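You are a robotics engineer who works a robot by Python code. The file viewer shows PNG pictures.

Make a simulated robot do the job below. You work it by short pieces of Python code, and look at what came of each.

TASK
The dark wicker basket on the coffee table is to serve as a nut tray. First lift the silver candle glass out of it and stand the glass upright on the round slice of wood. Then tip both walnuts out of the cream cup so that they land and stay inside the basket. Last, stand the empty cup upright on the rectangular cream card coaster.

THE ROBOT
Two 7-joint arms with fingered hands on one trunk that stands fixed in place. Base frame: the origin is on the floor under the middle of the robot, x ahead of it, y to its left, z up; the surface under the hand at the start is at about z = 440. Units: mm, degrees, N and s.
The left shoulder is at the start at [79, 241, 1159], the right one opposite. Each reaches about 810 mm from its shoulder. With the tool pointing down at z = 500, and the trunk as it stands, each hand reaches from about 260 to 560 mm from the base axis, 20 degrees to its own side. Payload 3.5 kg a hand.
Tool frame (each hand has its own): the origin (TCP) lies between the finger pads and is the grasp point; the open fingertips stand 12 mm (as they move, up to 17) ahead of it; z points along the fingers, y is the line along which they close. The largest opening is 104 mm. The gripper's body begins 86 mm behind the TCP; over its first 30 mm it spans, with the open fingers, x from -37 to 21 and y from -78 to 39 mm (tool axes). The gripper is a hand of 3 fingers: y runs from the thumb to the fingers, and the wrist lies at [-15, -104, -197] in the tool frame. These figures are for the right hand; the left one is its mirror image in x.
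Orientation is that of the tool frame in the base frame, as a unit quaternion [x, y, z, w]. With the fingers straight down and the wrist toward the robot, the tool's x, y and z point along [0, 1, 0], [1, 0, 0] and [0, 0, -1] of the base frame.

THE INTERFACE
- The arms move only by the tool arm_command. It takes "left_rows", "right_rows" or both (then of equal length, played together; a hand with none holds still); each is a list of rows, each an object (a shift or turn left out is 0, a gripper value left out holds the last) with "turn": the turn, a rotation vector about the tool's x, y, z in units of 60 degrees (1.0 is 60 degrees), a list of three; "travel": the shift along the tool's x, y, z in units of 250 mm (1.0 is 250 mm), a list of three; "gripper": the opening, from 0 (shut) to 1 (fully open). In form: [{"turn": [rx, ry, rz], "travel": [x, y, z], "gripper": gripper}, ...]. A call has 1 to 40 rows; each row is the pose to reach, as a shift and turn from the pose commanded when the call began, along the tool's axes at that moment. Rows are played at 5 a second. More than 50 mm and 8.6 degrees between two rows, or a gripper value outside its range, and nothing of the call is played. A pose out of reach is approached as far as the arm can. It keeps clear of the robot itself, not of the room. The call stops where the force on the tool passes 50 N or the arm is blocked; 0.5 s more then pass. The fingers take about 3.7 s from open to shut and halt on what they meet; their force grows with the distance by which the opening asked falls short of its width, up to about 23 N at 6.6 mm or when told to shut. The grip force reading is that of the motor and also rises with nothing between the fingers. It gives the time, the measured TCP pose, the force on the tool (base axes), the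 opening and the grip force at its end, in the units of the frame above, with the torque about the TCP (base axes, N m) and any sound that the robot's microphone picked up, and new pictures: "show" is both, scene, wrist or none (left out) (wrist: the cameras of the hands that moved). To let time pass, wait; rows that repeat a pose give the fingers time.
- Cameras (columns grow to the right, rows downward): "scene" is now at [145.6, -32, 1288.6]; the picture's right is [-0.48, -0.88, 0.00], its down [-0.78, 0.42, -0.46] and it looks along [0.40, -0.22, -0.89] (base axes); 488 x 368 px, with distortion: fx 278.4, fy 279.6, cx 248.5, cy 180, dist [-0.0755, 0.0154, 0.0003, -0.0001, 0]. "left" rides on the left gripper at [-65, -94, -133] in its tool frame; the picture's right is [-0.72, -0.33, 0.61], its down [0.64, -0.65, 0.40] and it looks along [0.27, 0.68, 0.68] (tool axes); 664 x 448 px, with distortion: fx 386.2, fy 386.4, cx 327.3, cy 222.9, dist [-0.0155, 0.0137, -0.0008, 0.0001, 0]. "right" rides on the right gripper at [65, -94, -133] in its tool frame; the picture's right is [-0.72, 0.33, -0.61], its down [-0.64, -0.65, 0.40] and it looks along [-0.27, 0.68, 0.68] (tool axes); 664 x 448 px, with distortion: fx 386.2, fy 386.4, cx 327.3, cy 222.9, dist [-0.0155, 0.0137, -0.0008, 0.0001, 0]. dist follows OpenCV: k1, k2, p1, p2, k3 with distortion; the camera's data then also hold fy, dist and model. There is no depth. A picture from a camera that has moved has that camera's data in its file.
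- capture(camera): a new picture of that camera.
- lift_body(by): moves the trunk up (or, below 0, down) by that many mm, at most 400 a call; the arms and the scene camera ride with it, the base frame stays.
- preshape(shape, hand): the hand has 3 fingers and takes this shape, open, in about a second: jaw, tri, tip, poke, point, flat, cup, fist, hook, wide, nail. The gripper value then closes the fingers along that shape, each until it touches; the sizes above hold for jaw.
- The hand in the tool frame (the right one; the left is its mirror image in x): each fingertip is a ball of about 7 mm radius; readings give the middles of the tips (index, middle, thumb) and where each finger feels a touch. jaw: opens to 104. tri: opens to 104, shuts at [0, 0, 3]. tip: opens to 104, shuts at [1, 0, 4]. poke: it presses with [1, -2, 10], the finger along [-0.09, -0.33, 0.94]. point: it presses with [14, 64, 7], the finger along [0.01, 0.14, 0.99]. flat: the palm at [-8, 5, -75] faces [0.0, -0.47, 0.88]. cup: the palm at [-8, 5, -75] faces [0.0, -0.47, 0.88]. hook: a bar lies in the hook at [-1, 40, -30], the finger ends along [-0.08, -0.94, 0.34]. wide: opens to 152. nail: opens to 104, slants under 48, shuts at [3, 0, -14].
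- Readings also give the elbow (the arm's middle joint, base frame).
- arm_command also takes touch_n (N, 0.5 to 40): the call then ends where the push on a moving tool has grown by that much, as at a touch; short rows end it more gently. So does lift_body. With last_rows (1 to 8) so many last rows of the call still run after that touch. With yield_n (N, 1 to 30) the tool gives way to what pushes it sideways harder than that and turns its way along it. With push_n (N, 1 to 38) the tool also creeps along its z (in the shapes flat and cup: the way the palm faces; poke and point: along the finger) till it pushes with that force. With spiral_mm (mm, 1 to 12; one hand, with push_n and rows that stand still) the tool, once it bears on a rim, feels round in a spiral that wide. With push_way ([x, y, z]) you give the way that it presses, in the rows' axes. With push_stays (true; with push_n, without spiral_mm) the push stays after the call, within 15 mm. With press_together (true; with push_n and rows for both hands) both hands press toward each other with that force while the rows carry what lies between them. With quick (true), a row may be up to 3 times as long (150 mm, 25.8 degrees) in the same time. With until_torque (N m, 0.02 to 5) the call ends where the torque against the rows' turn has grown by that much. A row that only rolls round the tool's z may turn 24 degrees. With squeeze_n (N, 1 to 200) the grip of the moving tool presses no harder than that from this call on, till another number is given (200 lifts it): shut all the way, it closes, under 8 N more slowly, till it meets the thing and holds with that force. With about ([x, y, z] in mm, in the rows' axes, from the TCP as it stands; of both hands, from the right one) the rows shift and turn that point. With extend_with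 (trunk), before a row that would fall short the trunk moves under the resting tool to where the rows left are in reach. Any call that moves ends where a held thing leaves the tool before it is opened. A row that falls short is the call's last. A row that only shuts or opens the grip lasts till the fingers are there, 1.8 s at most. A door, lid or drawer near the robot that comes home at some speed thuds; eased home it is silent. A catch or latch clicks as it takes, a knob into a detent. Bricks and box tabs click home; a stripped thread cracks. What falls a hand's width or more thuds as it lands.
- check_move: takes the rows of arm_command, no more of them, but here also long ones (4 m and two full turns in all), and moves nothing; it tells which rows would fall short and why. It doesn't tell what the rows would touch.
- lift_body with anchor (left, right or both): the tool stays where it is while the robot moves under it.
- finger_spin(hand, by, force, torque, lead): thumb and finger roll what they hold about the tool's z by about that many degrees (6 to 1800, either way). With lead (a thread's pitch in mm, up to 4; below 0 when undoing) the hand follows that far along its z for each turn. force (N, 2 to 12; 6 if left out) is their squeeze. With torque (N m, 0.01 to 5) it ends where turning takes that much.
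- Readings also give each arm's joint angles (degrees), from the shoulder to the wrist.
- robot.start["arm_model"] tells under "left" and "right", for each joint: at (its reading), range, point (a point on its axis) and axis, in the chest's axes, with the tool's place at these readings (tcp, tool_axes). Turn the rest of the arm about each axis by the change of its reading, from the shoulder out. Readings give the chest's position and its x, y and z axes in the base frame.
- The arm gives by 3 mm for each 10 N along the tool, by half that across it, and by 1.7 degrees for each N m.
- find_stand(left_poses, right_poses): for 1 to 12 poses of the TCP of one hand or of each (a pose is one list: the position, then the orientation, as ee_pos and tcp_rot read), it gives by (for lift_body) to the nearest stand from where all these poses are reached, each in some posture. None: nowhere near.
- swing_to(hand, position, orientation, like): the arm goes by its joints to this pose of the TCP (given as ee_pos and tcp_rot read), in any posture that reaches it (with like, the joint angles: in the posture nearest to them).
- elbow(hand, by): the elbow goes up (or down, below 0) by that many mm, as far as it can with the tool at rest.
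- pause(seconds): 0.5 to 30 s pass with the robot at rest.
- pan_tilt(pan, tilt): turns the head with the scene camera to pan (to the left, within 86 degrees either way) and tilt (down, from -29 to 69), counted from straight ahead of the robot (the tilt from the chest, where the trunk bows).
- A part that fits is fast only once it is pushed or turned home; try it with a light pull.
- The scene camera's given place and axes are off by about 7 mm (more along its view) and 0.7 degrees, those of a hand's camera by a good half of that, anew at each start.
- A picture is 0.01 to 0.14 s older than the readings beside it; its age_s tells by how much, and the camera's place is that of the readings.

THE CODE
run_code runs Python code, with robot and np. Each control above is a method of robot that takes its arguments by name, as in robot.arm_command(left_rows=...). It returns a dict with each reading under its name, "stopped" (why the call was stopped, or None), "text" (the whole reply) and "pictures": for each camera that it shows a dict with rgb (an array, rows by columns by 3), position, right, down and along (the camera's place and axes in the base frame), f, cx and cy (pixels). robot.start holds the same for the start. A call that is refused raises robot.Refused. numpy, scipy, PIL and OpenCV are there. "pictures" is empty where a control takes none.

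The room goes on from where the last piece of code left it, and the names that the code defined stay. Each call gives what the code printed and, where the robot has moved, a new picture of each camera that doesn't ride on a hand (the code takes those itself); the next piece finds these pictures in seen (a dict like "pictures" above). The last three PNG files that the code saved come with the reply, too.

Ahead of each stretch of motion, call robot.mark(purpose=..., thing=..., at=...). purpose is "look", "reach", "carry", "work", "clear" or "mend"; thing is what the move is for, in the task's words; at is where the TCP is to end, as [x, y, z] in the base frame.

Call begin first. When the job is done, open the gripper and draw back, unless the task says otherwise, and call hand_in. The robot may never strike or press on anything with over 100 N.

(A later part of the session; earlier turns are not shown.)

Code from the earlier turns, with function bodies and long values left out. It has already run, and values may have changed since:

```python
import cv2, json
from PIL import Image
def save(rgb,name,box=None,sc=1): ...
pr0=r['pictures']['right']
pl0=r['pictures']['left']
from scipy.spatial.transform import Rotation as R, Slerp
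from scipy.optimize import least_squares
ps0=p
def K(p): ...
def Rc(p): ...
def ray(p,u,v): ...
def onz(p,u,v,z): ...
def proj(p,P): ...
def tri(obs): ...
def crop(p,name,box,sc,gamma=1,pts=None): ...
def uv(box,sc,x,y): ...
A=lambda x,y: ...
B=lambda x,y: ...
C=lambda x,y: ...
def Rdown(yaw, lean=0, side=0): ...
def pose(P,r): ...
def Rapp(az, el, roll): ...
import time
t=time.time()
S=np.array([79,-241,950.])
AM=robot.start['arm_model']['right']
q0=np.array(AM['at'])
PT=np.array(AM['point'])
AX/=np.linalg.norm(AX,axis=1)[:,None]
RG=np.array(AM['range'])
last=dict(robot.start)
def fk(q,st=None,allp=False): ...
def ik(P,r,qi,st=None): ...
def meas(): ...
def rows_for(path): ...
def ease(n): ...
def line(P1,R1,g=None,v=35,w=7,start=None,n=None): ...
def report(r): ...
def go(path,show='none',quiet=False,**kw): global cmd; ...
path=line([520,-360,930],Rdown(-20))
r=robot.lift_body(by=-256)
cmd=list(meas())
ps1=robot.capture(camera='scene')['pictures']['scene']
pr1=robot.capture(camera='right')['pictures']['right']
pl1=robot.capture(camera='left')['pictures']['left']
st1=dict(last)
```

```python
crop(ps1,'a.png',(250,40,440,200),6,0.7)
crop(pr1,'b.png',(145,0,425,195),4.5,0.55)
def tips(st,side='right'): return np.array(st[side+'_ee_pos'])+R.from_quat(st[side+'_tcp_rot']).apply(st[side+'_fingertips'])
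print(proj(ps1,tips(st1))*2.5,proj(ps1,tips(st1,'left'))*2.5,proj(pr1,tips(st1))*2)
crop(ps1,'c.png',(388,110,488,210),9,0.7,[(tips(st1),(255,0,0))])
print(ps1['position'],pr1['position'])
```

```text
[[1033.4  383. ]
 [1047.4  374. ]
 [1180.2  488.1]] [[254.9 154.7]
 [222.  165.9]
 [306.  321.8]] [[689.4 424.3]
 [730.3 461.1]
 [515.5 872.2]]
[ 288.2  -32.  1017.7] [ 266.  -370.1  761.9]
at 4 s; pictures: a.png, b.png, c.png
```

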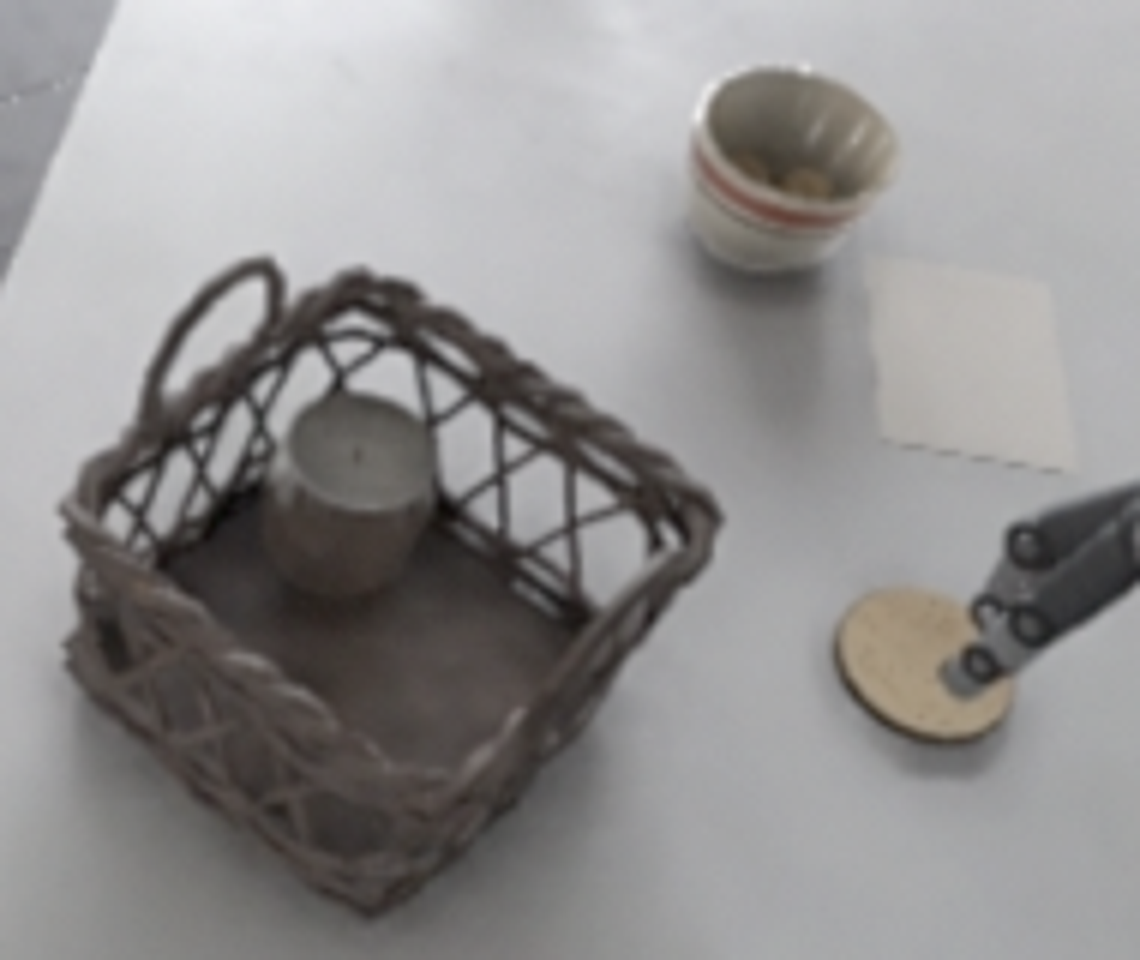

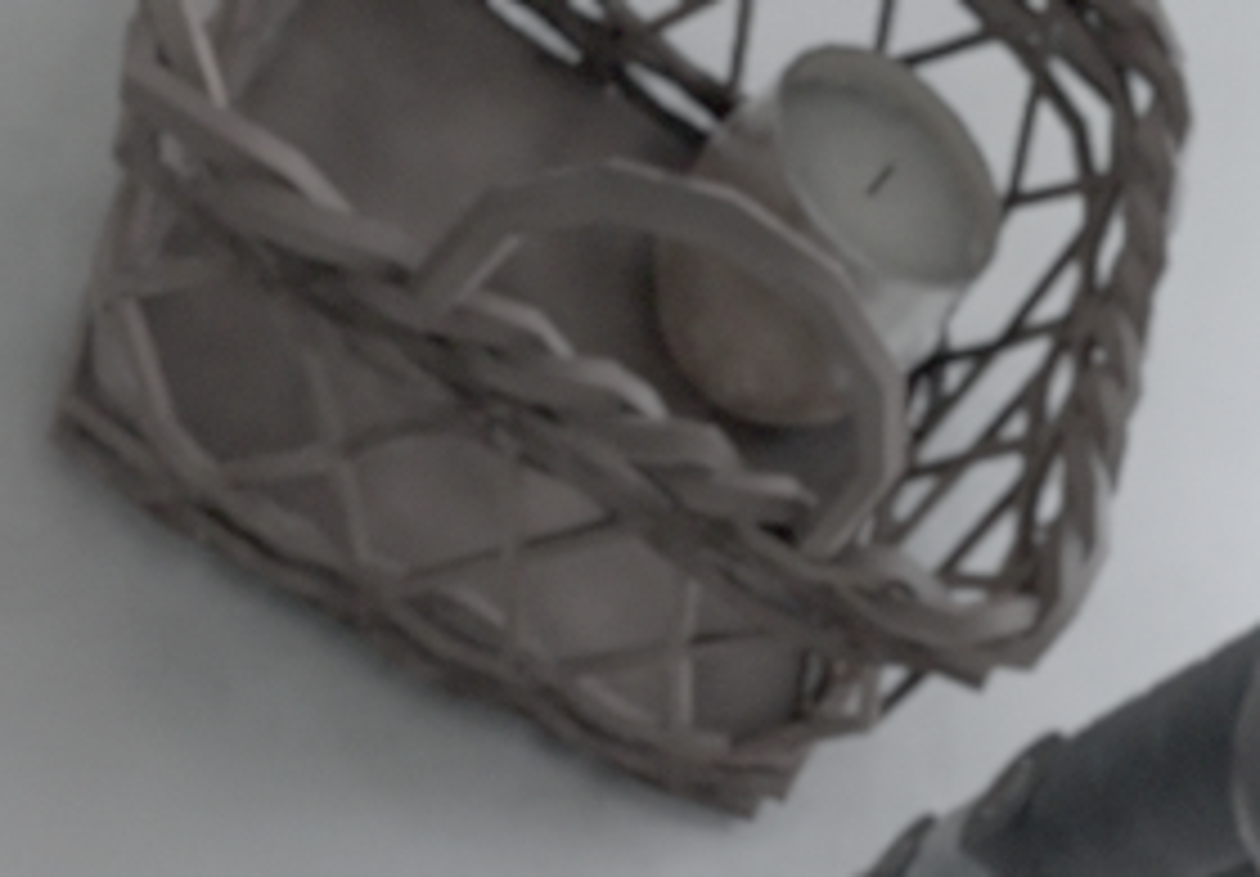

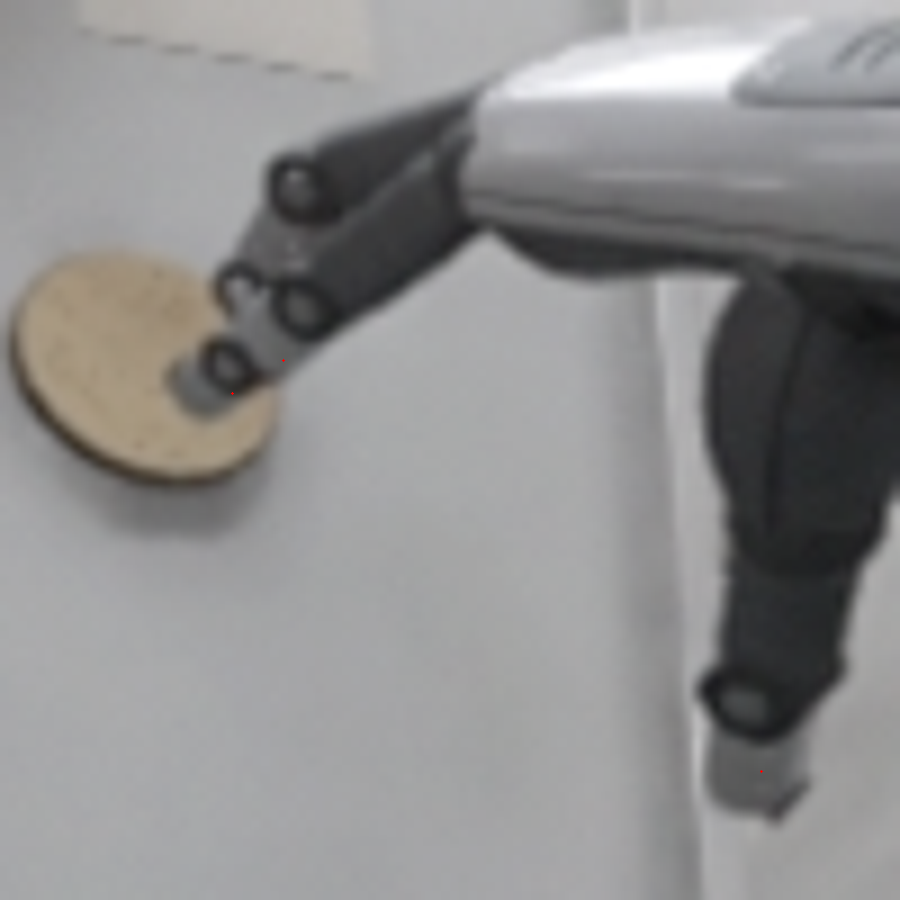

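```python
for p_,n in [(ps0,'s'),(ps1,'s'),(pr0,'r'),(pr1,'r'),(pl0,'l'),(pl1,'l')]: p_['cam']=n
D=lambda x,y:(ps1,*uv((250,40),6,x,y))
E=lambda x,y:(pr1,*uv((145,0),4.5,x,y))
F=lambda p,sc,x,y:(p,*uv((0,0),sc,x,y))
OBS=dict(wick=[A(683,418),C(318,414),D(357,457),E(881,180)],
 glassrim=[A(682,416),C(316,412),D(360,451),E(889,167)],
 nearbot=[A(72,655),C(318,787),D(370,915),E(55,430)],
 rightbot=[A(608,853),E(755,815)],
 wood=[B(213,624),C(797,578),D(927,661)],
 c1=[B(513,485),C(786,383),D(880,438)],c2=[B(735,397),C(793,222),D(866,255)],c3=[C(953,240),D(1048,282)],c4=[C(953,414),D(1077,472)],
 cuprim=[B(785,218),C(722,122),D(798,135)],
 tc=[F(pr0,1.5,17,171),(ps0,*uv((200,0),5,8,958)),F(ps1,2.5,524,479),F(pl0,1.5,950,572),F(pl1,1,611.5,348)],
 tfl=[(ps0,*uv((200,0),5,393,20)),F(pr1,2,1220,121)],tfr=[(ps0,*uv((200,0),5,958,130)),F(pr0,1.5,755,513)],
 x1=[A(693,330),E(880,60)],
 )
del OBS['x1']
def corr(p,cal):
    d=cal[p['cam']];q=dict(p);M=Rc(p);q['position']=np.array(p['position'])+M@d[:3]
    M2=M@R.from_rotvec(np.radians(d[3:])).as_matrix();q['right'],q['down'],q['along']=M2.T;return q
KNOWN=[(tips(st1)[0],F(pr1,2,682,416),4),(tips(st1)[1],F(pr1,2,722,453),4),(tips(st1)[2],F(pr1,2,506,864),6),(tips(st1)[0],(ps1,*uv((388,110),9,205,383)),2),(tips(st1)[2],(ps1,*uv((388,110),9,755,770)),2)]
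ZK={}
def BA(tz=(440,6)):
    names=list(OBS);X0=np.array([tri(OBS[n])[0] for n in names])
    sig=dict(s=np.array([4,4,7,.45,.45,.45]),r=np.array([2.3,2.3,4,.27,.27,.27]),l=np.array([2.3,2.3,4,.27,.27,.27]))
    def un(x): return dict(s=x[:6],r=x[6:12],l=x[12:18]),x[18],dict(zip(names,x[19:].reshape(-1,3)))
    def f(x):
        cal,z,X=un(x);res=[cal[k]/sig[k] for k in cal]+[[(z-tz[0])/tz[1]]]
        cache={}
        def cp(p):
            if id(p) not in cache: cache[id(p)]=corr(p,cal)
            return cache[id(p)]
        for n in names:
            for p,u,v in OBS[n]: res.append((proj(cp(p),X[n])[0]-[u,v])/0.6)
        for P,(p,u,v),s in KNOWN: res.append((proj(cp(p),P)[0]-[u,v])/s)
        for n in ('c1','c2','c3','c4'): res.append([(X[n][2]-z-1.5)/0.7])
        res.append([(X['tc'][2]-z)/2])
        for n,(zz,s) in ZK.items(): res.append([(X[n][2]-zz)/s])
        return np.concatenate(res)
    s=least_squares(f,np.r_[np.zeros(18),440,X0.ravel()],loss='soft_l1',f_scale=1.5,max_nfev=30)
    cal,z,X=un(s.x)
    print({k:np.round(v,2).tolist() for k,v in cal.items()},'table',z,'cost',s.cost)
    for n in names: print(n,X[n],[np.round(proj(corr(p,cal),X[n])[0]-[u,v],1).tolist() for p,u,v in OBS[n]])
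    return cal,z,X
cal,TZ,X=BA()
```

```text
{'s': [8.17, -0.59, 7.95, -0.27, 0.16, -0.11], 'r': [1.04, 1.58, 0.8, 0.1, 0.16, 0.26], 'l': [-0.13, -0.41, 0.22, -0.02, 0.18, -0.08]} table 440.88054228236314 cost 8.913279897875478
wick [ 593.1 -367.8  508.8] [[-0.1, 0.2], [-0.3, 0.3], [0.0, -0.4], [0.0, 0.0]]
glassrim [ 591.2 -367.1  513.7] [[0.3, -0.3], [0.3, 0.2], [0.2, -0.1], [-0.3, 0.1]]
nearbot [ 445.5 -287.2  450.3] [[-0.4, -0.6], [0.1, -0.3], [0.1, 0.2], [0.2, 0.2]]
rightbot [ 489.6 -437.9  449. ] [[0.0, 0.1], [-0.0, -0.1]]
wood [ 430.5 -555.2  450.9] [[-0.1, 0.2], [-0.3, -0.3], [-0.0, -0.2]]
c1 [ 532.2 -629.6  442.3] [[-0.2, -0.1], [0.1, -0.1], [0.2, -0.2]]
c2 [ 620.  -701.1  442.4] [[0.2, -0.0], [0.1, -0.2], [-0.2, 0.5]]
c3 [ 566.8 -773.8  442.4] [[0.1, 0.0], [-0.0, 0.0]]
c4 [ 474.4 -697.3  442.4] [[-0.0, -0.2], [0.0, 0.2]]
cuprim [ 659.3 -660.9  500.6] [[0.2, -0.0], [-0.2, 0.4], [0.0, -0.1]]
tc [559.4 -89.3 441. ] [[0.1, -0.1], [0.0, -0.0], [-0.0, 0.3], [0.3, 0.0], [-0.2, -0.0]]
tfl [1319.1 -851.9  466.7] [[0.2, -0.1], [-0.1, -0.1]]
tfr [  936.1 -1277.4   447.9] [[-0.3, 0.3], [0.3, 0.0]]
at 4 s; pictures: none, as the robot has not moved
```

```python
def circ(c,r,z,n=60): 
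    a=np.linspace(0,2*np.pi,n,endpoint=False);return np.c_[c[0]+r*np.cos(a),c[1]+r*np.sin(a),np.full(n,z)]
def ctri(o): return tri([(corr(p,cal),u,v) for p,u,v in o])
def conz(o,z): return onz(corr(o[0],cal),o[1],o[2],z)
for n,o in dict(bk_far=[A(865,320),C(318,278),D(362,280)],bk_left=[A(385,75),C(80,465),D(78,500)],bk_near=[A(135,510),C(335,700),D(440,795),E(135,70)],bk_right=[A(745,760),C(572,470),D(708,512),E(1035,630)],hfar=[A(700,92),C(180,305),D(198,298)],hnear=[A(490,590),E(745,212),D(570,665)]).items(): print(n,*ctri(o))
def fitc(obs,z):
    P=np.array([conz(o,z) for o in obs]);s=least_squares(lambda x:np.hypot(P[:,0]-x[0],P[:,1]-x[1])-x[2],[*P.mean(0)[:2],30]);return s.x,s.fun
print('glass',fitc([E(835,43),E(900,60),E(965,130),E(1003,215),E(975,278),E(930,290),E(860,265),E(800,195),E(775,120),E(788,65)],513.7))
print('cup',fitc([D(790,63),D(850,85),D(900,150),D(880,195),D(820,208),D(740,180),D(698,120),D(725,76)],500.6))
print('cup',fitc([B(765,103),B(830,140),B(872,205),B(810,335),B(740,300),B(693,215),B(700,145)],500.6))
print('wood',fitc([B(215,503),B(300,545),B(323,615),B(290,705),B(205,746),B(125,700),B(104,630),B(135,545)],451))
G=X['glassrim'];CU=X['cuprim'];W=X['wood']
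pts=[(circ(G,28,514),(255,0,0)),(circ(G,31,485),(0,255,0)),(circ(G,27,455),(0,128,255)),(circ(CU,45,501),(255,0,0)),(circ(CU,40,470),(0,255,0)),(circ(CU,30,441),(0,128,255))]
crop(corr(ps1,cal),'a.png',(345,40,420,100),14,0.7,pts)
crop(corr(pr1,cal),'b.png',(270,0,400,120),8,0.55,pts)
crop(corr(pr0,cal),'c.png',(295,250,370,320),12,0.7,pts)
```

```text
bk_far [ 636.3 -390.   552.2] [array([-0.1,  0.3]), array([-0.2,  0. ]), array([ 0.1, -0.2])]
bk_left [ 596.  -243.2  548.9] [array([ 1.4, -1.1]), array([0.1, 0.3]), array([0.2, 0.7])]
bk_near [ 442.1 -286.   548.4] [array([-2.5,  0.4]), array([ 0.3, -0.6]), array([-0.6,  0.4]), array([3. , 0.4])]
bk_right [ 491.3 -440.7  545.4] [array([-0.5, -0.9]), array([ 0.2, -0.1]), array([-0.2,  0. ]), array([0.4, 1.3])]
hfar [ 630.5 -310.   586.7] [array([-1. ,  1.2]), array([-0.7, -0.2]), array([ 0.7, -0.8])]
hnear [ 468.  -355.3  570.3] [array([-6. , -0.8]), array([-14.2,  10.2]), array([ 1.7, -8.7])]
glass (array([ 592.2, -367.6,   29.1]), array([ 0.1,  1. , -1.1,  0.6, -0.5, -0.2,  0.9, -0.2, -0.4, -0.2]))
cup (array([ 659.6, -662.1,   47.4]), array([ 1.8,  0.2, -1.5,  0.1,  0.9,  0.2, -0.6, -1.1]))
cup (array([ 660.3, -661.3,   46.1]), array([ 0.4, -1.3,  0.9,  0.3, -0.9,  0.5,  0.1]))
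wood (array([ 432.4, -556. ,   35.7]), array([-0.1,  0.5,  0.2, -0.7,  0.1,  0.4,  0.2, -0.5]))
at 4 s; pictures: a.png, b.png, c.png
```

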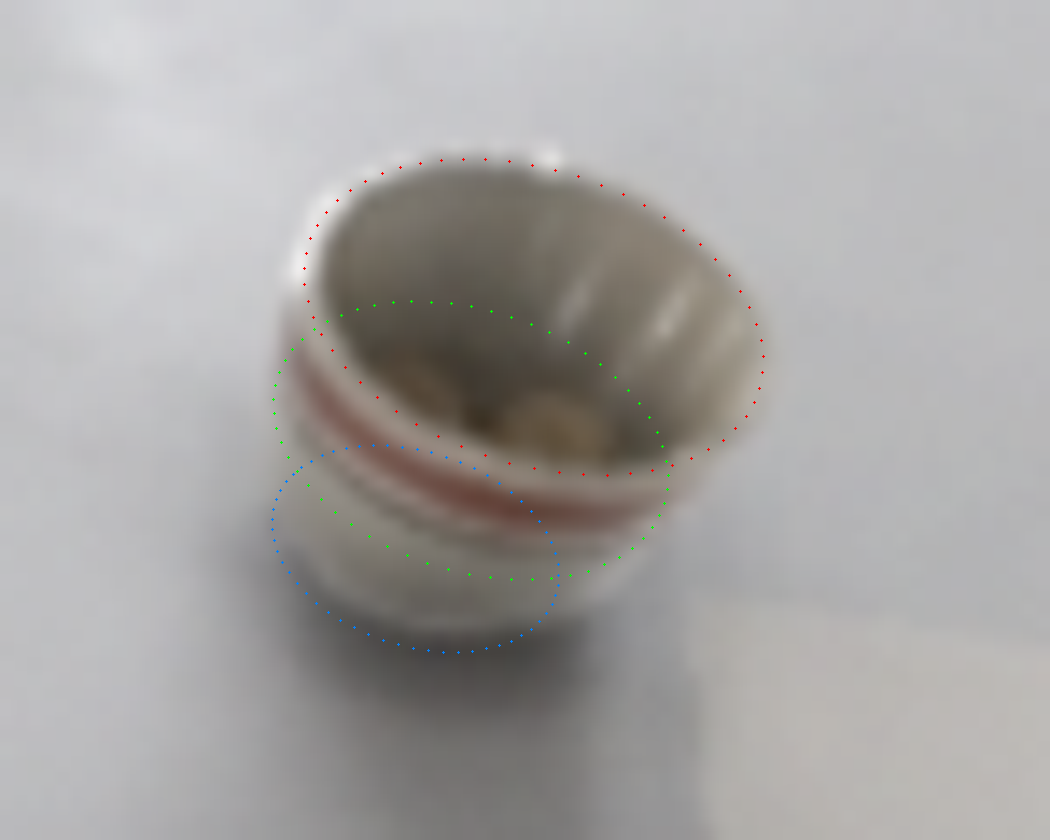

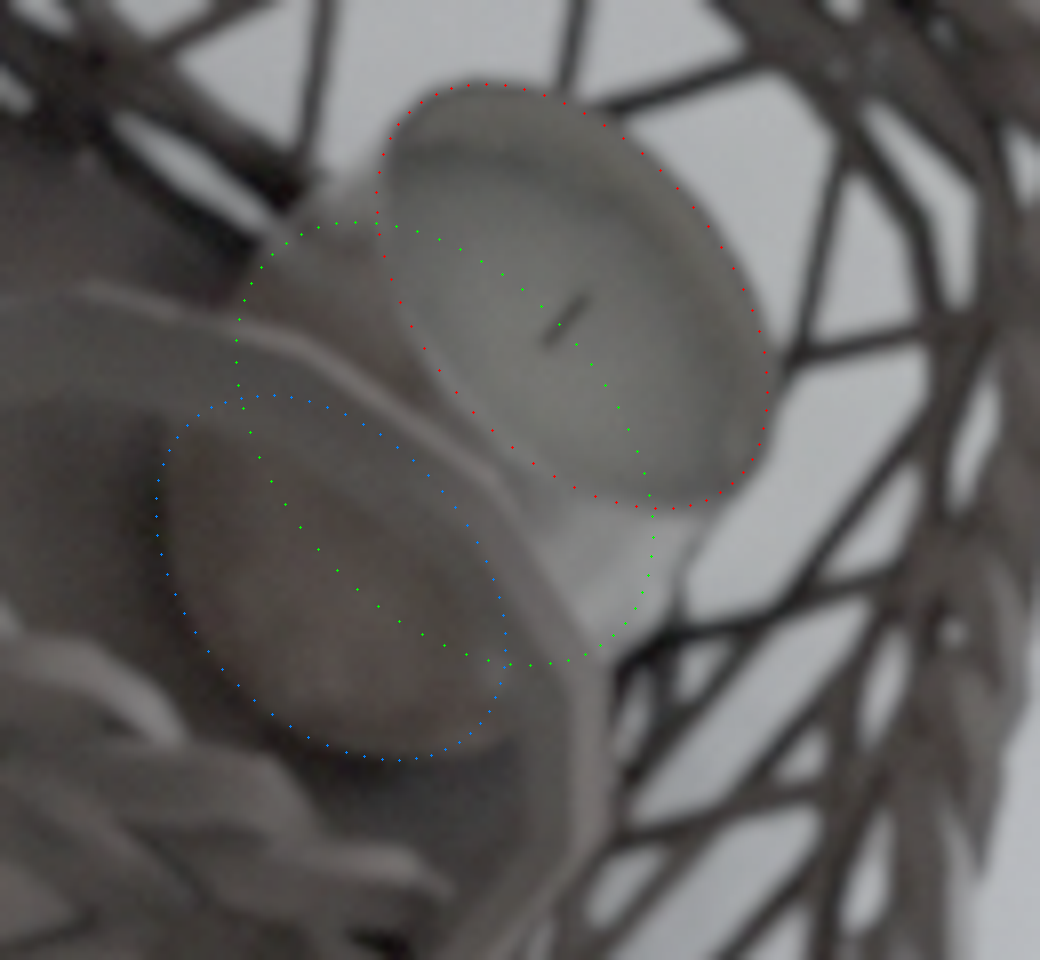

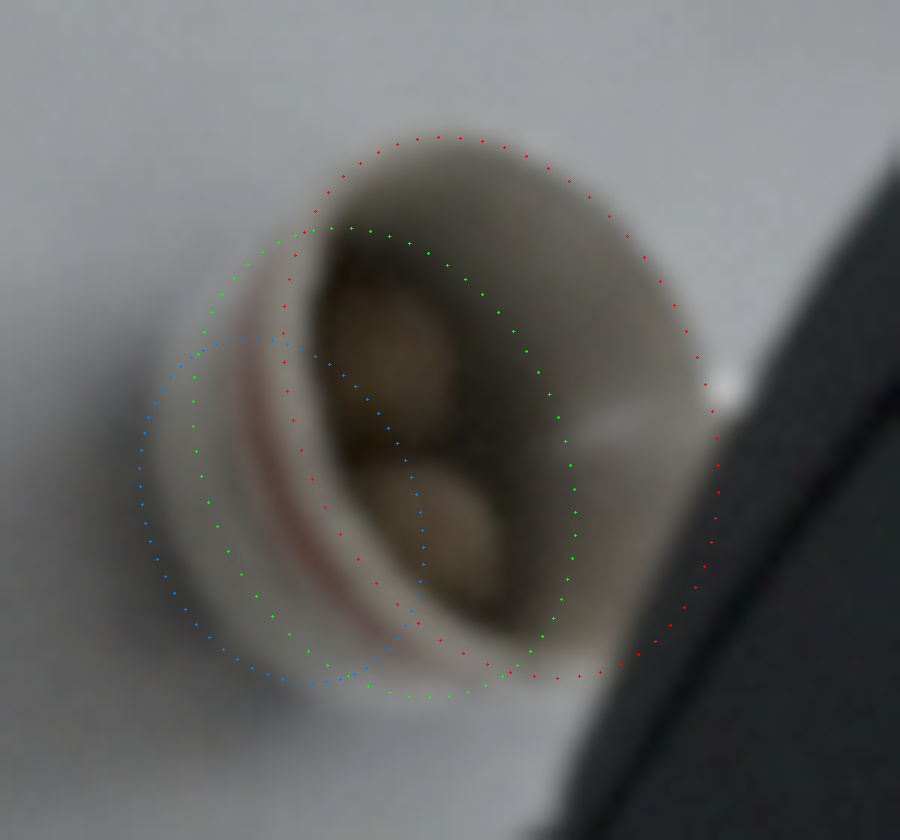

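```python
G=np.array([592,-367.5,514.])
def ortho(p,z,c,half,sc=4,gamma=.55,circs=()):
    n=int(2*half*sc);j,i=np.meshgrid(np.arange(n),np.arange(n))
    P=np.c_[(c[0]+half-i/sc).ravel(),(c[1]+half-j/sc).ravel(),np.full(n*n,z)]
    pc=corr(p,cal);Xc=(P-pc['position'])@Rc(pc);x=Xc[:,0]/Xc[:,2];y=Xc[:,1]/Xc[:,2];r2=x*x+y*y;k=pc['dist'];fr=1+k[0]*r2+k[1]*r2*r2
    u=(x*fr+2*k[2]*x*y+k[3]*(r2+2*x*x))*pc['f']+pc['cx'];v=(y*fr+k[2]*(r2+2*y*y)+2*k[3]*x*y)*pc['fy']+pc['cy']
    a=((np.asarray(p['rgb'])/255.)**gamma*255).astype(np.uint8)
    im=cv2.remap(a,u.reshape(n,n).astype('f'),v.reshape(n,n).astype('f'),cv2.INTER_CUBIC)
    for gx in np.arange(np.ceil((c[0]-half)/20)*20,c[0]+half,20):
        for gy in np.arange(np.ceil((c[1]-half)/20)*20,c[1]+half,20):
            cv2.circle(im,(int((c[1]+half-gy)*sc),int((c[0]+half-gx)*sc)),1,(255,255,0),-1)
        cv2.putText(im,str(int(gx)),(0,int((c[0]+half-gx)*sc)),0,.4,(255,255,0))
    for gy in np.arange(np.ceil((c[1]-half)/20)*20,c[1]+half,20): cv2.putText(im,str(int(gy)),(int((c[1]+half-gy)*sc)-15,12),0,.4,(255,255,0))
    for cc,rr in circs: cv2.circle(im,(int((c[1]+half-cc[1])*sc),int((c[0]+half-cc[0])*sc)),int(rr*sc),(255,0,0),1)
    return im
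Image.fromarray(ortho(pr0,548,(545,-340),125,circs=[(G,30),(G,45)])).save('a.png')
Image.fromarray(ortho(ps1,548,(545,-340),125,circs=[(G,30),(G,45)])).save('b.png')
Image.fromarray(ortho(pr1,548,(545,-340),125,circs=[(G,30),(G,45)])).save('c.png')
```

```text
at 4 s; pictures: a.png, b.png, c.png
```

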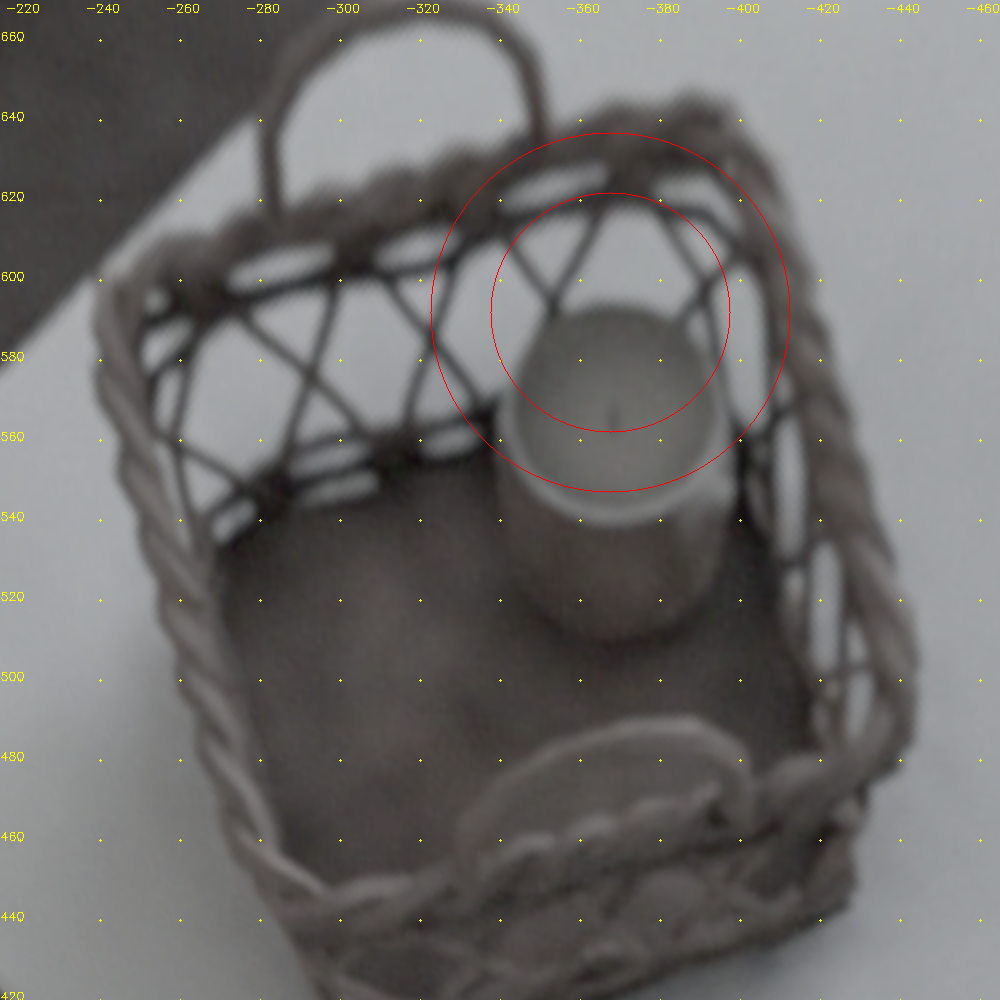

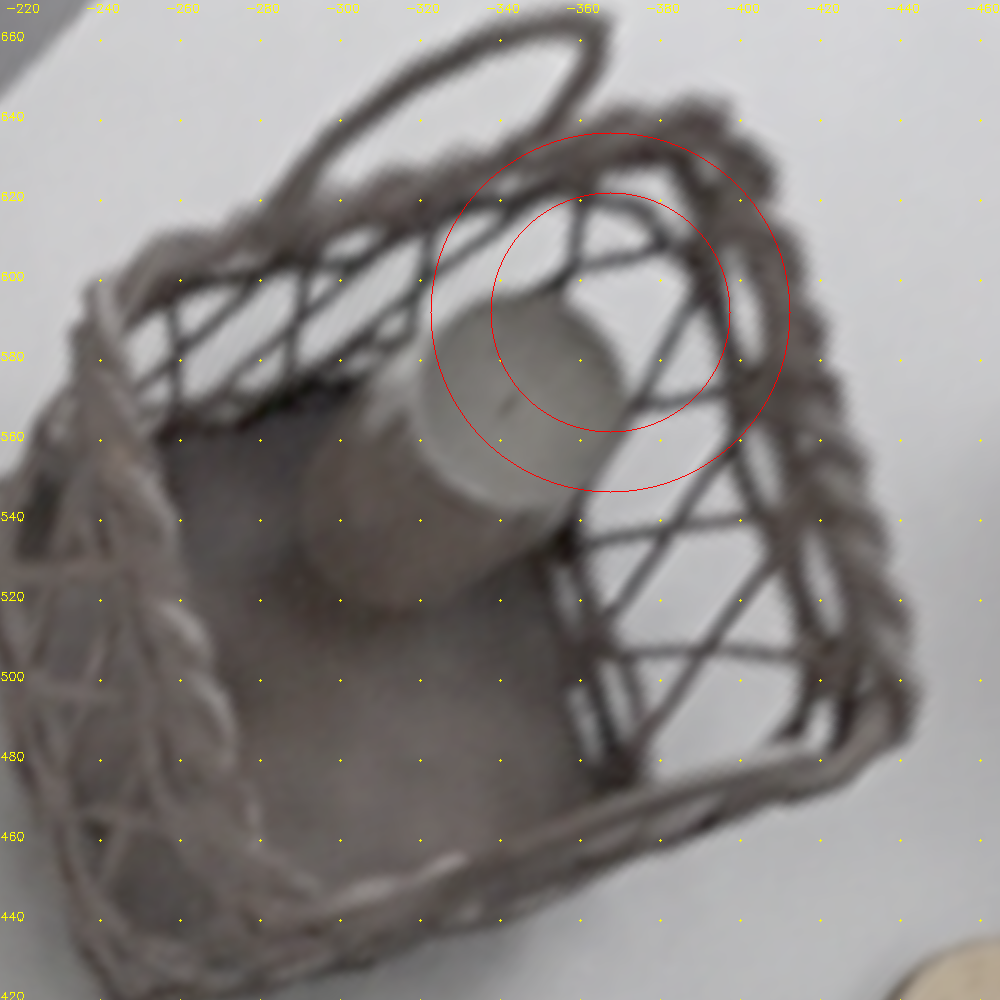

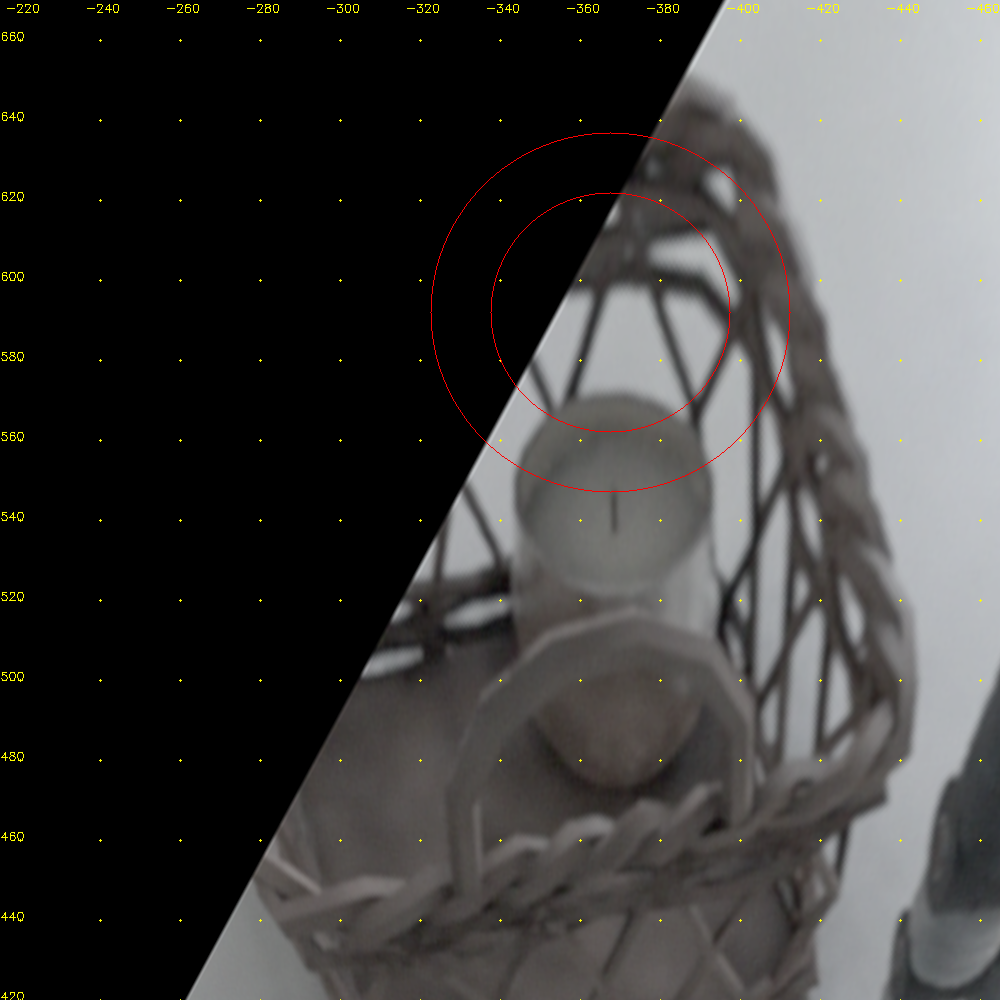

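```python
Hc=lambda x,y:(ps1,*uv((388,110),9,x,y))
P1,R1=meas()
for n,o in dict(iDIP=[Hc(228,365),F(pr1,2,693,378)],iPIP=[Hc(303,310),F(pr1,2,738,350)],tIP=[Hc(742,703),F(pr1,2,534,793)],knuck=[Hc(470,150),F(pr1,2,870,275)]).items():
    Xp,e=ctri(o);print(n,R1.inv().apply(Xp-P1),e)
hd=np.radians(16);U=np.array([np.cos(hd),np.sin(hd),0]);V=np.array([np.sin(hd),-np.cos(hd),0])
def O(p,x,y):
    P=[545+125-y/4,-340+125-x/4,548];return (p,*proj(corr(p,cal),P)[0])
for n,o in dict(farX=[O(pr0,432,335),O(ps1,428,295)],farX2=[O(pr0,312,358),O(ps1,290,325)],rX=[O(ps1,637,408),O(pr1,695,415),O(pr0,705,292)],rX2=[O(ps1,690,528),O(pr1,760,625)]).items():
    Xp,e=ctri(o);print(n,Xp,(Xp-G)@U,(Xp-G)@V,e)
qn=np.array(last['right_joint angles'])
for P,r in [([536,-337,590],Rapp(-29,55,90)),([592,-367,500],Rapp(-29,55,90)),([432,-556,505],Rapp(-29,55,90)),([432,-556,505],Rapp(0,55,90)),([432,-556,505],Rapp(-50,55,90))]:
    qn,e=ik(np.array(P),r,qn);print(P,qn,round(e,1),fk(qn,allp=True)[2][[3,5]])
print(fk(qn,allp=True)[2][1])
```

```text
iDIP [ 17.   50.9 -15. ] [array([ 0.1, -0.3]), array([-0.9,  0.2])]
iPIP [ 18.9  41.6 -37.5] [array([-0.1,  0.1]), array([ 0.5, -0.1])]
tIP [ 12.7 -54.5 -21. ] [array([-0.,  0.]), array([ 0.2, -0.2])]
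knuck [ 18.   29.1 -80. ] [array([-1.6,  2.5]), array([12.4, -1.6])]
farX [ 594.3 -322.8  543.8] 14.544128635866429 -42.38140994170421 [array([ 2. , -1.8]), array([0.5, 1.8])]
farX2 [ 591.5 -291.5  538.2] 20.47464493157337 -73.21348722549378 [array([ 1.6, -1.4]), array([0.4, 1.4])]
rX [ 590.3 -390.2  533.8] -7.8950026966384526 21.39400589483872 [array([-1.5, -5.1]), array([ 2. , -1.8]), array([-6.6,  6.3])]
rX2 [ 554.9 -411.2  514.2] -47.69365881459994 31.74775984423258 [array([-0.2,  0.7]), array([ 1.6, -0.4])]
[536, -337, 590] [  32.1   -9.4   -5.5  122.   -62.6 -107.1  105.8] 0.0 [[ 235.6 -188.6  601.2]
 [ 476.9 -184.8  742.9]]
[592, -367, 500] [ 36.3  -6.3   1.2  98.3 -54.8 -92.9 120.3] 0.0 [[ 257.7 -207.8  602.9]
 [ 532.9 -214.8  652.9]]
[432, -556, 505] [ 10.5   7.9  29.1 119.3 -25.9 -79.9 106.9] 0.0 [[ 120.3 -295.4  605.4]
 [ 372.9 -403.8  657.9]]
[432, -556, 505] [ -8.1  20.3  33.4 120.2   1.3 -56.8  94.9] 0.0 [[  42.1 -359.8  658.1]
 [ 306.5 -451.5  657.9]]
[432, -556, 505] [ 21.5   7.4  24.7 111.8 -38.8 -96.  120.2] 0.0 [[ 177.8 -291.1  597.2]
 [ 431.4 -392.7  657.9]]
[ 187.2 -240.3  895.7]
at 4 s; pictures: none, as the robot has not moved
```

```python
def samp(p,P,shape):
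    pc=corr(p,cal);Xc=(P-pc['position'])@Rc(pc);x=Xc[:,0]/Xc[:,2];y=Xc[:,1]/Xc[:,2];r2=x*x+y*y;k=pc['dist'];fr=1+k[0]*r2+k[1]*r2*r2
    u=(x*fr+2*k[2]*x*y+k[3]*(r2+2*x*x))*pc['f']+pc['cx'];v=(y*fr+k[2]*(r2+2*y*y)+2*k[3]*x*y)*pc['fy']+pc['cy']
    return cv2.remap(np.asarray(p['rgb']).mean(2).astype('f'),u.reshape(shape).astype('f'),v.reshape(shape).astype('f'),cv2.INTER_CUBIC)
def plane(N,T,d,t0,t1,z0,z1,sc=3):
    t,z=np.meshgrid(np.arange(t0,t1,1/sc),np.arange(z1,z0,-1/sc))
    P=np.array([G[0],G[1],0])+N*d+t.reshape(-1,1)*T+z.reshape(-1,1)*np.array([0,0,1.]);return P,t.shape
rowsim=[]
for N,T,views in [(U,V,(pr0,ps1,pr1)),(V,U,(ps0,ps1,pr1))]:
    ims=[]
    for d in (34,38,42,46):
        P,sh=plane(N,T,d,-90,50,445,565,2.5)
        a=[samp(p,P,sh) for p in views];a=[np.clip(x/np.percentile(x,95),0,1) for x in a]
        ims.append((np.dstack(a)*255).astype(np.uint8))
    rowsim.append(np.hstack(ims))
Image.fromarray(np.vstack(rowsim)).save('a.png')
def ncc(a,b): a=a-a.mean();b=b-b.mean();return (a*b).sum()/np.sqrt((a*a).sum()*(b*b).sum())
for nm,N,T,v1,v2,t0,t1,z0,z1 in [('far',U,V,pr0,ps1,-45,0,495,525),('far',U,V,pr0,ps1,-90,-40,475,525),('far',U,V,pr1,ps1,-35,25,490,510),('right',V,U,pr1,ps1,-70,-10,480,520),('right',V,U,pr1,ps1,-70,-10,510,560)]:
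    ds=np.arange(28,55,1.);sc_=[]
    for d in ds:
        P,sh=plane(N,T,d,t0,t1,z0,z1);sc_.append(ncc(samp(v1,P,sh),samp(v2,P,sh)))
    print(nm,t0,t1,z0,z1,ds[np.argmax(sc_)],round(max(sc_),2))
```

```text
far -45 0 495 525 45.0 0.86
far -90 -40 475 525 45.0 0.81
far -35 25 490 510 46.0 0.39
right -70 -10 480 520 44.0 0.87
right -70 -10 510 560 53.0 0.87
at 4 s; pictures: a.png
```

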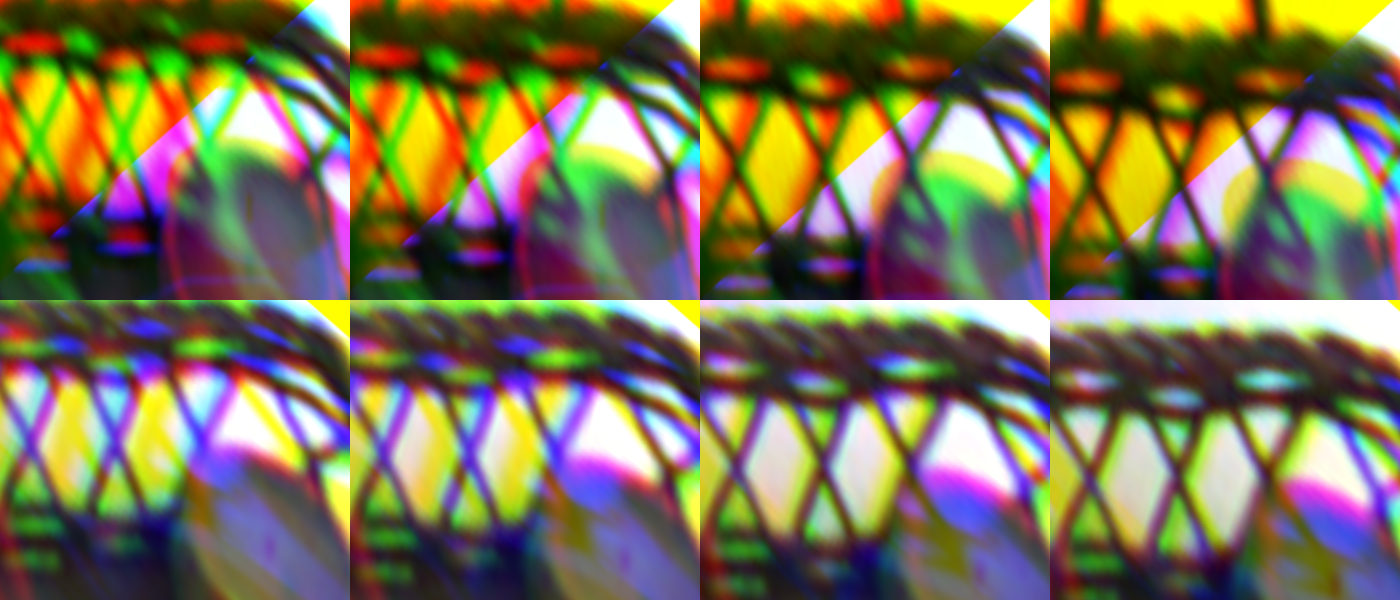

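```python
from math import comb
def bez(ctrl,R1,g=None,v=35,w=7,n=None,start=None,rspan=(0,1)):
    P0,R0=start or cmd;Cn=np.array([P0]+[np.array(c,float) for c in ctrl]);k=len(Cn)-1
    t=np.linspace(0,1,400);Pts=sum(comb(k,i)*((1-t)**(k-i)*t**i)[:,None]*Cn[i] for i in range(k+1))
    L=np.r_[0,np.cumsum(np.linalg.norm(np.diff(Pts,axis=0),axis=1))];rv=(R0.inv()*R1).as_rotvec()
    n=n or max(2,int(np.ceil(1.57*max(L[-1]/v,np.degrees(np.linalg.norm(rv))/w/(rspan[1]-rspan[0])))))
    return [(np.array([np.interp(s*L[-1],L,Pts[:,j]) for j in range(3)]),R0*R.from_rotvec(rv*np.clip((s-rspan[0])/(rspan[1]-rspan[0]),0,1)),g) for s in ease(n)]
RG1=Rapp(-29,55,90);dg=np.array([np.cos(np.radians(-29)),np.sin(np.radians(-29)),0])
PG=np.array([G[0],G[1],496])-3*dg; zt=RG1.as_matrix()[:,2]
PRE=PG-65*zt
path=bez([[380,-410,680],PRE-130*zt,PRE],RG1,g=0.68,rspan=(0,.9))
for P,r,g in path: print(P)
print(len(path),robot.check_move(right_rows=rows_for(path+[(PG,RG1,.68)]))['text'])
```

```text
[ 328.2 -435.8  612.2]
[ 329.5 -435.1  613.8]
[ 331.7 -434.   616.4]
[ 334.9 -432.3  619.9]
[ 339.  -429.9  624.1]
[ 344.3 -426.8  628.7]
[ 350.6 -422.8  633.4]
[ 358.1 -418.1  638. ]
[ 366.7 -412.6  642.2]
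[ 376.2 -406.3  645.6]
[ 386.7 -399.5  648.2]
[ 397.9 -392.3  649.7]
[ 409.8 -384.8  650. ]
[ 422.1 -377.4  649. ]
[ 434.7 -370.2  646.7]
[ 447.4 -363.4  643.1]
[ 460.  -357.2  638.2]
[ 472.3 -351.9  632.3]
[ 484.2 -347.5  625.4]
[ 495.4 -344.1  617.7]
[ 505.8 -341.8  609.5]
[ 515.2 -340.5  601. ]
[ 523.7 -340.1  592.6]
[ 531.1 -340.4  584.4]
[ 537.5 -341.2  576.8]
[ 542.8 -342.4  569.9]
[ 547.2 -343.7  563.8]
[ 550.8 -345.1  558.6]
[ 553.4 -346.3  554.6]
[ 555.3 -347.2  551.6]
[ 556.4 -347.8  549.8]
[ 556.8 -348.   549.2]
32 right hand would fall short: row 3, 4, 5, 6, 7, 8, 9, 10, 11, 12, 13, 14, 15, 16, 17, 18, 19, 20, 21, 22, 23, 24, 25, 26, 27, 28, 29, 30, 31, 32, 33 (row 3: joint 4 at its end (1 is at the shoulder); short by 3.0 mm and 1.0 degrees; another posture of the arm reaches the last pose; with extend_with the robot looks for a place from which the rows are in reach)
right fingertips at the last pose, as now bent (base frame): [[566.0, -419.0, 494.0], [554.0, -414.0, 484.0], [618.0, -314.0, 492.0]]
at 4 s; pictures: scene
```

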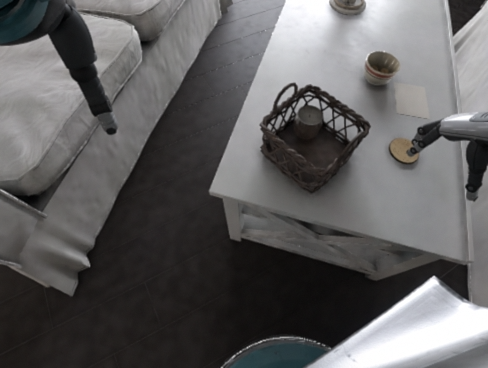

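```python
SH=np.array([187.2,-240.3,895.7]);WR=np.array([-15,-104,-197.])
wd=lambda P,r:np.linalg.norm(P+r.apply(WR)-SH)
print(wd(*cmd),[round(wd(P,r)) for P,r,g in path])
for ctrl,rs in [([[430,-450,650],PRE-130*zt+[40,-40,0],PRE],(0,1)),([[450,-460,660],PRE-100*zt+[30,-30,0],PRE],(0,.9))]:
    path=bez(ctrl,RG1,g=0.68,rspan=rs,w=8)
    print([round(wd(P,r)) for P,r,g in path]);print([np.round(P).tolist() for P,r,g in path[::2]])
    print(len(path),robot.check_move(right_rows=rows_for(path+[(PG,RG1,.68)]))['text'])
```

```text
236.79068202601314 [236, 235, 232, 228, 223, 216, 209, 200, 191, 182, 173, 166, 161, 160, 164, 173, 186, 202, 221, 242, 263, 283, 302, 320, 336, 347, 353, 359, 363, 366, 368, 369]
[237, 236, 235, 234, 231, 228, 223, 217, 212, 207, 204, 205, 210, 221, 236, 254, 274, 294, 313, 330, 343, 354, 362, 367, 369]
[[329.0, -436.0, 612.0], [337.0, -437.0, 615.0], [354.0, -437.0, 621.0], [378.0, -435.0, 628.0], [408.0, -427.0, 634.0], [441.0, -414.0, 637.0], [473.0, -397.0, 634.0], [503.0, -379.0, 625.0], [527.0, -364.0, 607.0], [543.0, -354.0, 586.0], [552.0, -350.0, 567.0], [556.0, -348.0, 554.0], [557.0, -348.0, 549.0]]
25 right hand would fall short: row 5, 6, 7, 8, 9, 10, 11, 12, 13, 14, 15, 16, 17, 18, 19, 20, 21, 22, 23, 24, 25, 26 (row 5: joint 4 at its end (1 is at the shoulder); short by 5.0 mm and 2.0 degrees; another posture of the arm reaches the last pose; with extend_with the robot looks for a place from which the rows are in reach)
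right fingertips at the last pose, as now bent (base frame): [[566.0, -419.0, 494.0], [554.0, -414.0, 484.0], [618.0, -314.0, 492.0]]
[237, 236, 236, 234, 233, 230, 226, 222, 217, 212, 207, 205, 205, 209, 218, 231, 247, 266, 286, 306, 325, 342, 351, 358, 362, 366, 368, 369]
[[329.0, -436.0, 612.0], [335.0, -437.0, 615.0], [349.0, -439.0, 619.0], [368.0, -439.0, 625.0], [393.0, -437.0, 631.0], [422.0, -430.0, 635.0], [452.0, -418.0, 635.0], [480.0, -402.0, 629.0], [505.0, -385.0, 619.0], [525.0, -369.0, 605.0], [540.0, -358.0, 587.0], [550.0, -351.0, 570.0], [555.0, -349.0, 557.0], [557.0, -348.0, 550.0]]
28 right hand would fall short: row 6, 7, 8, 9, 10, 11, 12, 13, 14, 15, 16, 17, 18, 19, 20, 21, 22, 23, 24, 25, 26, 27, 28, 29 (row 6: joint 4 at its end (1 is at the shoulder); short by 9.0 mm and 5.0 degrees; another posture of the arm reaches the last pose; with extend_with the robot looks for a place from which the rows are in reach)
right fingertips at the last pose, as now bent (base frame): [[566.0, -419.0, 494.0], [554.0, -414.0, 484.0], [618.0, -314.0, 492.0]]
at 4 s; pictures: scene
```

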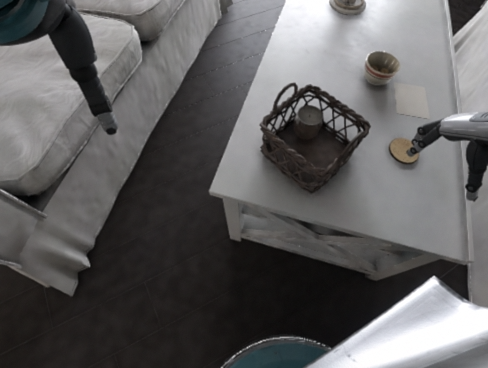

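```python
for ctrl,rs in [([[450,-450,630],PRE-110*zt+[45,-25,0],PRE],(0.12,.97)),([[480,-460,630],PRE-110*zt+[55,-30,0],PRE],(0.12,1))]:
    path=bez(ctrl,RG1,g=0.68,rspan=rs,w=8)
    print([round(wd(P,r)) for P,r,g in path]);print([np.round(P).tolist() for P,r,g in path[::2]])
    print(len(path),robot.check_move(right_rows=rows_for(path+[(PG,RG1,.68)]))['text'])
```

```text
[237, 238, 240, 242, 245, 248, 250, 247, 242, 237, 232, 226, 221, 218, 218, 221, 228, 239, 253, 269, 287, 304, 320, 335, 347, 357, 364, 367, 368, 369]
[[329.0, -436.0, 612.0], [335.0, -437.0, 613.0], [347.0, -437.0, 614.0], [364.0, -437.0, 617.0], [387.0, -434.0, 620.0], [412.0, -428.0, 622.0], [439.0, -418.0, 624.0], [466.0, -405.0, 623.0], [492.0, -391.0, 620.0], [515.0, -375.0, 612.0], [533.0, -362.0, 600.0], [546.0, -353.0, 584.0], [553.0, -349.0, 568.0], [556.0, -348.0, 556.0], [557.0, -348.0, 550.0]]
30 right hand would fall short: row 11, 12, 13, 14, 15, 16, 17, 18, 19, 20, 21, 22, 23, 24, 25 (row 11: joint 4 at its end (1 is at the shoulder); short by 5.0 mm and 3.0 degrees; another posture of the arm reaches the last pose; with extend_with the robot looks for a place from which the rows are in reach)
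right fingertips at the last pose, as now bent (base frame): [[566.0, -419.0, 494.0], [554.0, -414.0, 484.0], [618.0, -314.0, 492.0]]
[237, 238, 240, 243, 246, 251, 252, 250, 247, 243, 239, 235, 231, 230, 231, 235, 242, 254, 267, 283, 299, 315, 329, 341, 351, 359, 364, 367, 369]
[[329.0, -436.0, 612.0], [335.0, -437.0, 613.0], [349.0, -439.0, 614.0], [368.0, -439.0, 616.0], [393.0, -438.0, 619.0], [420.0, -434.0, 622.0], [450.0, -425.0, 624.0], [480.0, -412.0, 623.0], [506.0, -396.0, 620.0], [529.0, -378.0, 611.0], [545.0, -362.0, 597.0], [553.0, -353.0, 579.0], [556.0, -349.0, 563.0], [557.0, -348.0, 553.0], [557.0, -348.0, 549.0]]
29 right hand would fall short: row 13, 14, 15, 16 (row 13: joint 4 at its end (1 is at the shoulder); short by 7.0 mm and 4.0 degrees; another posture of the arm reaches the last pose; with extend_with the robot looks for a place from which the rows are in reach)
right fingertips at the last pose, as now bent (base frame): [[566.0, -419.0, 494.0], [554.0, -414.0, 484.0], [618.0, -314.0, 492.0]]
at 4 s; pictures: scene
```

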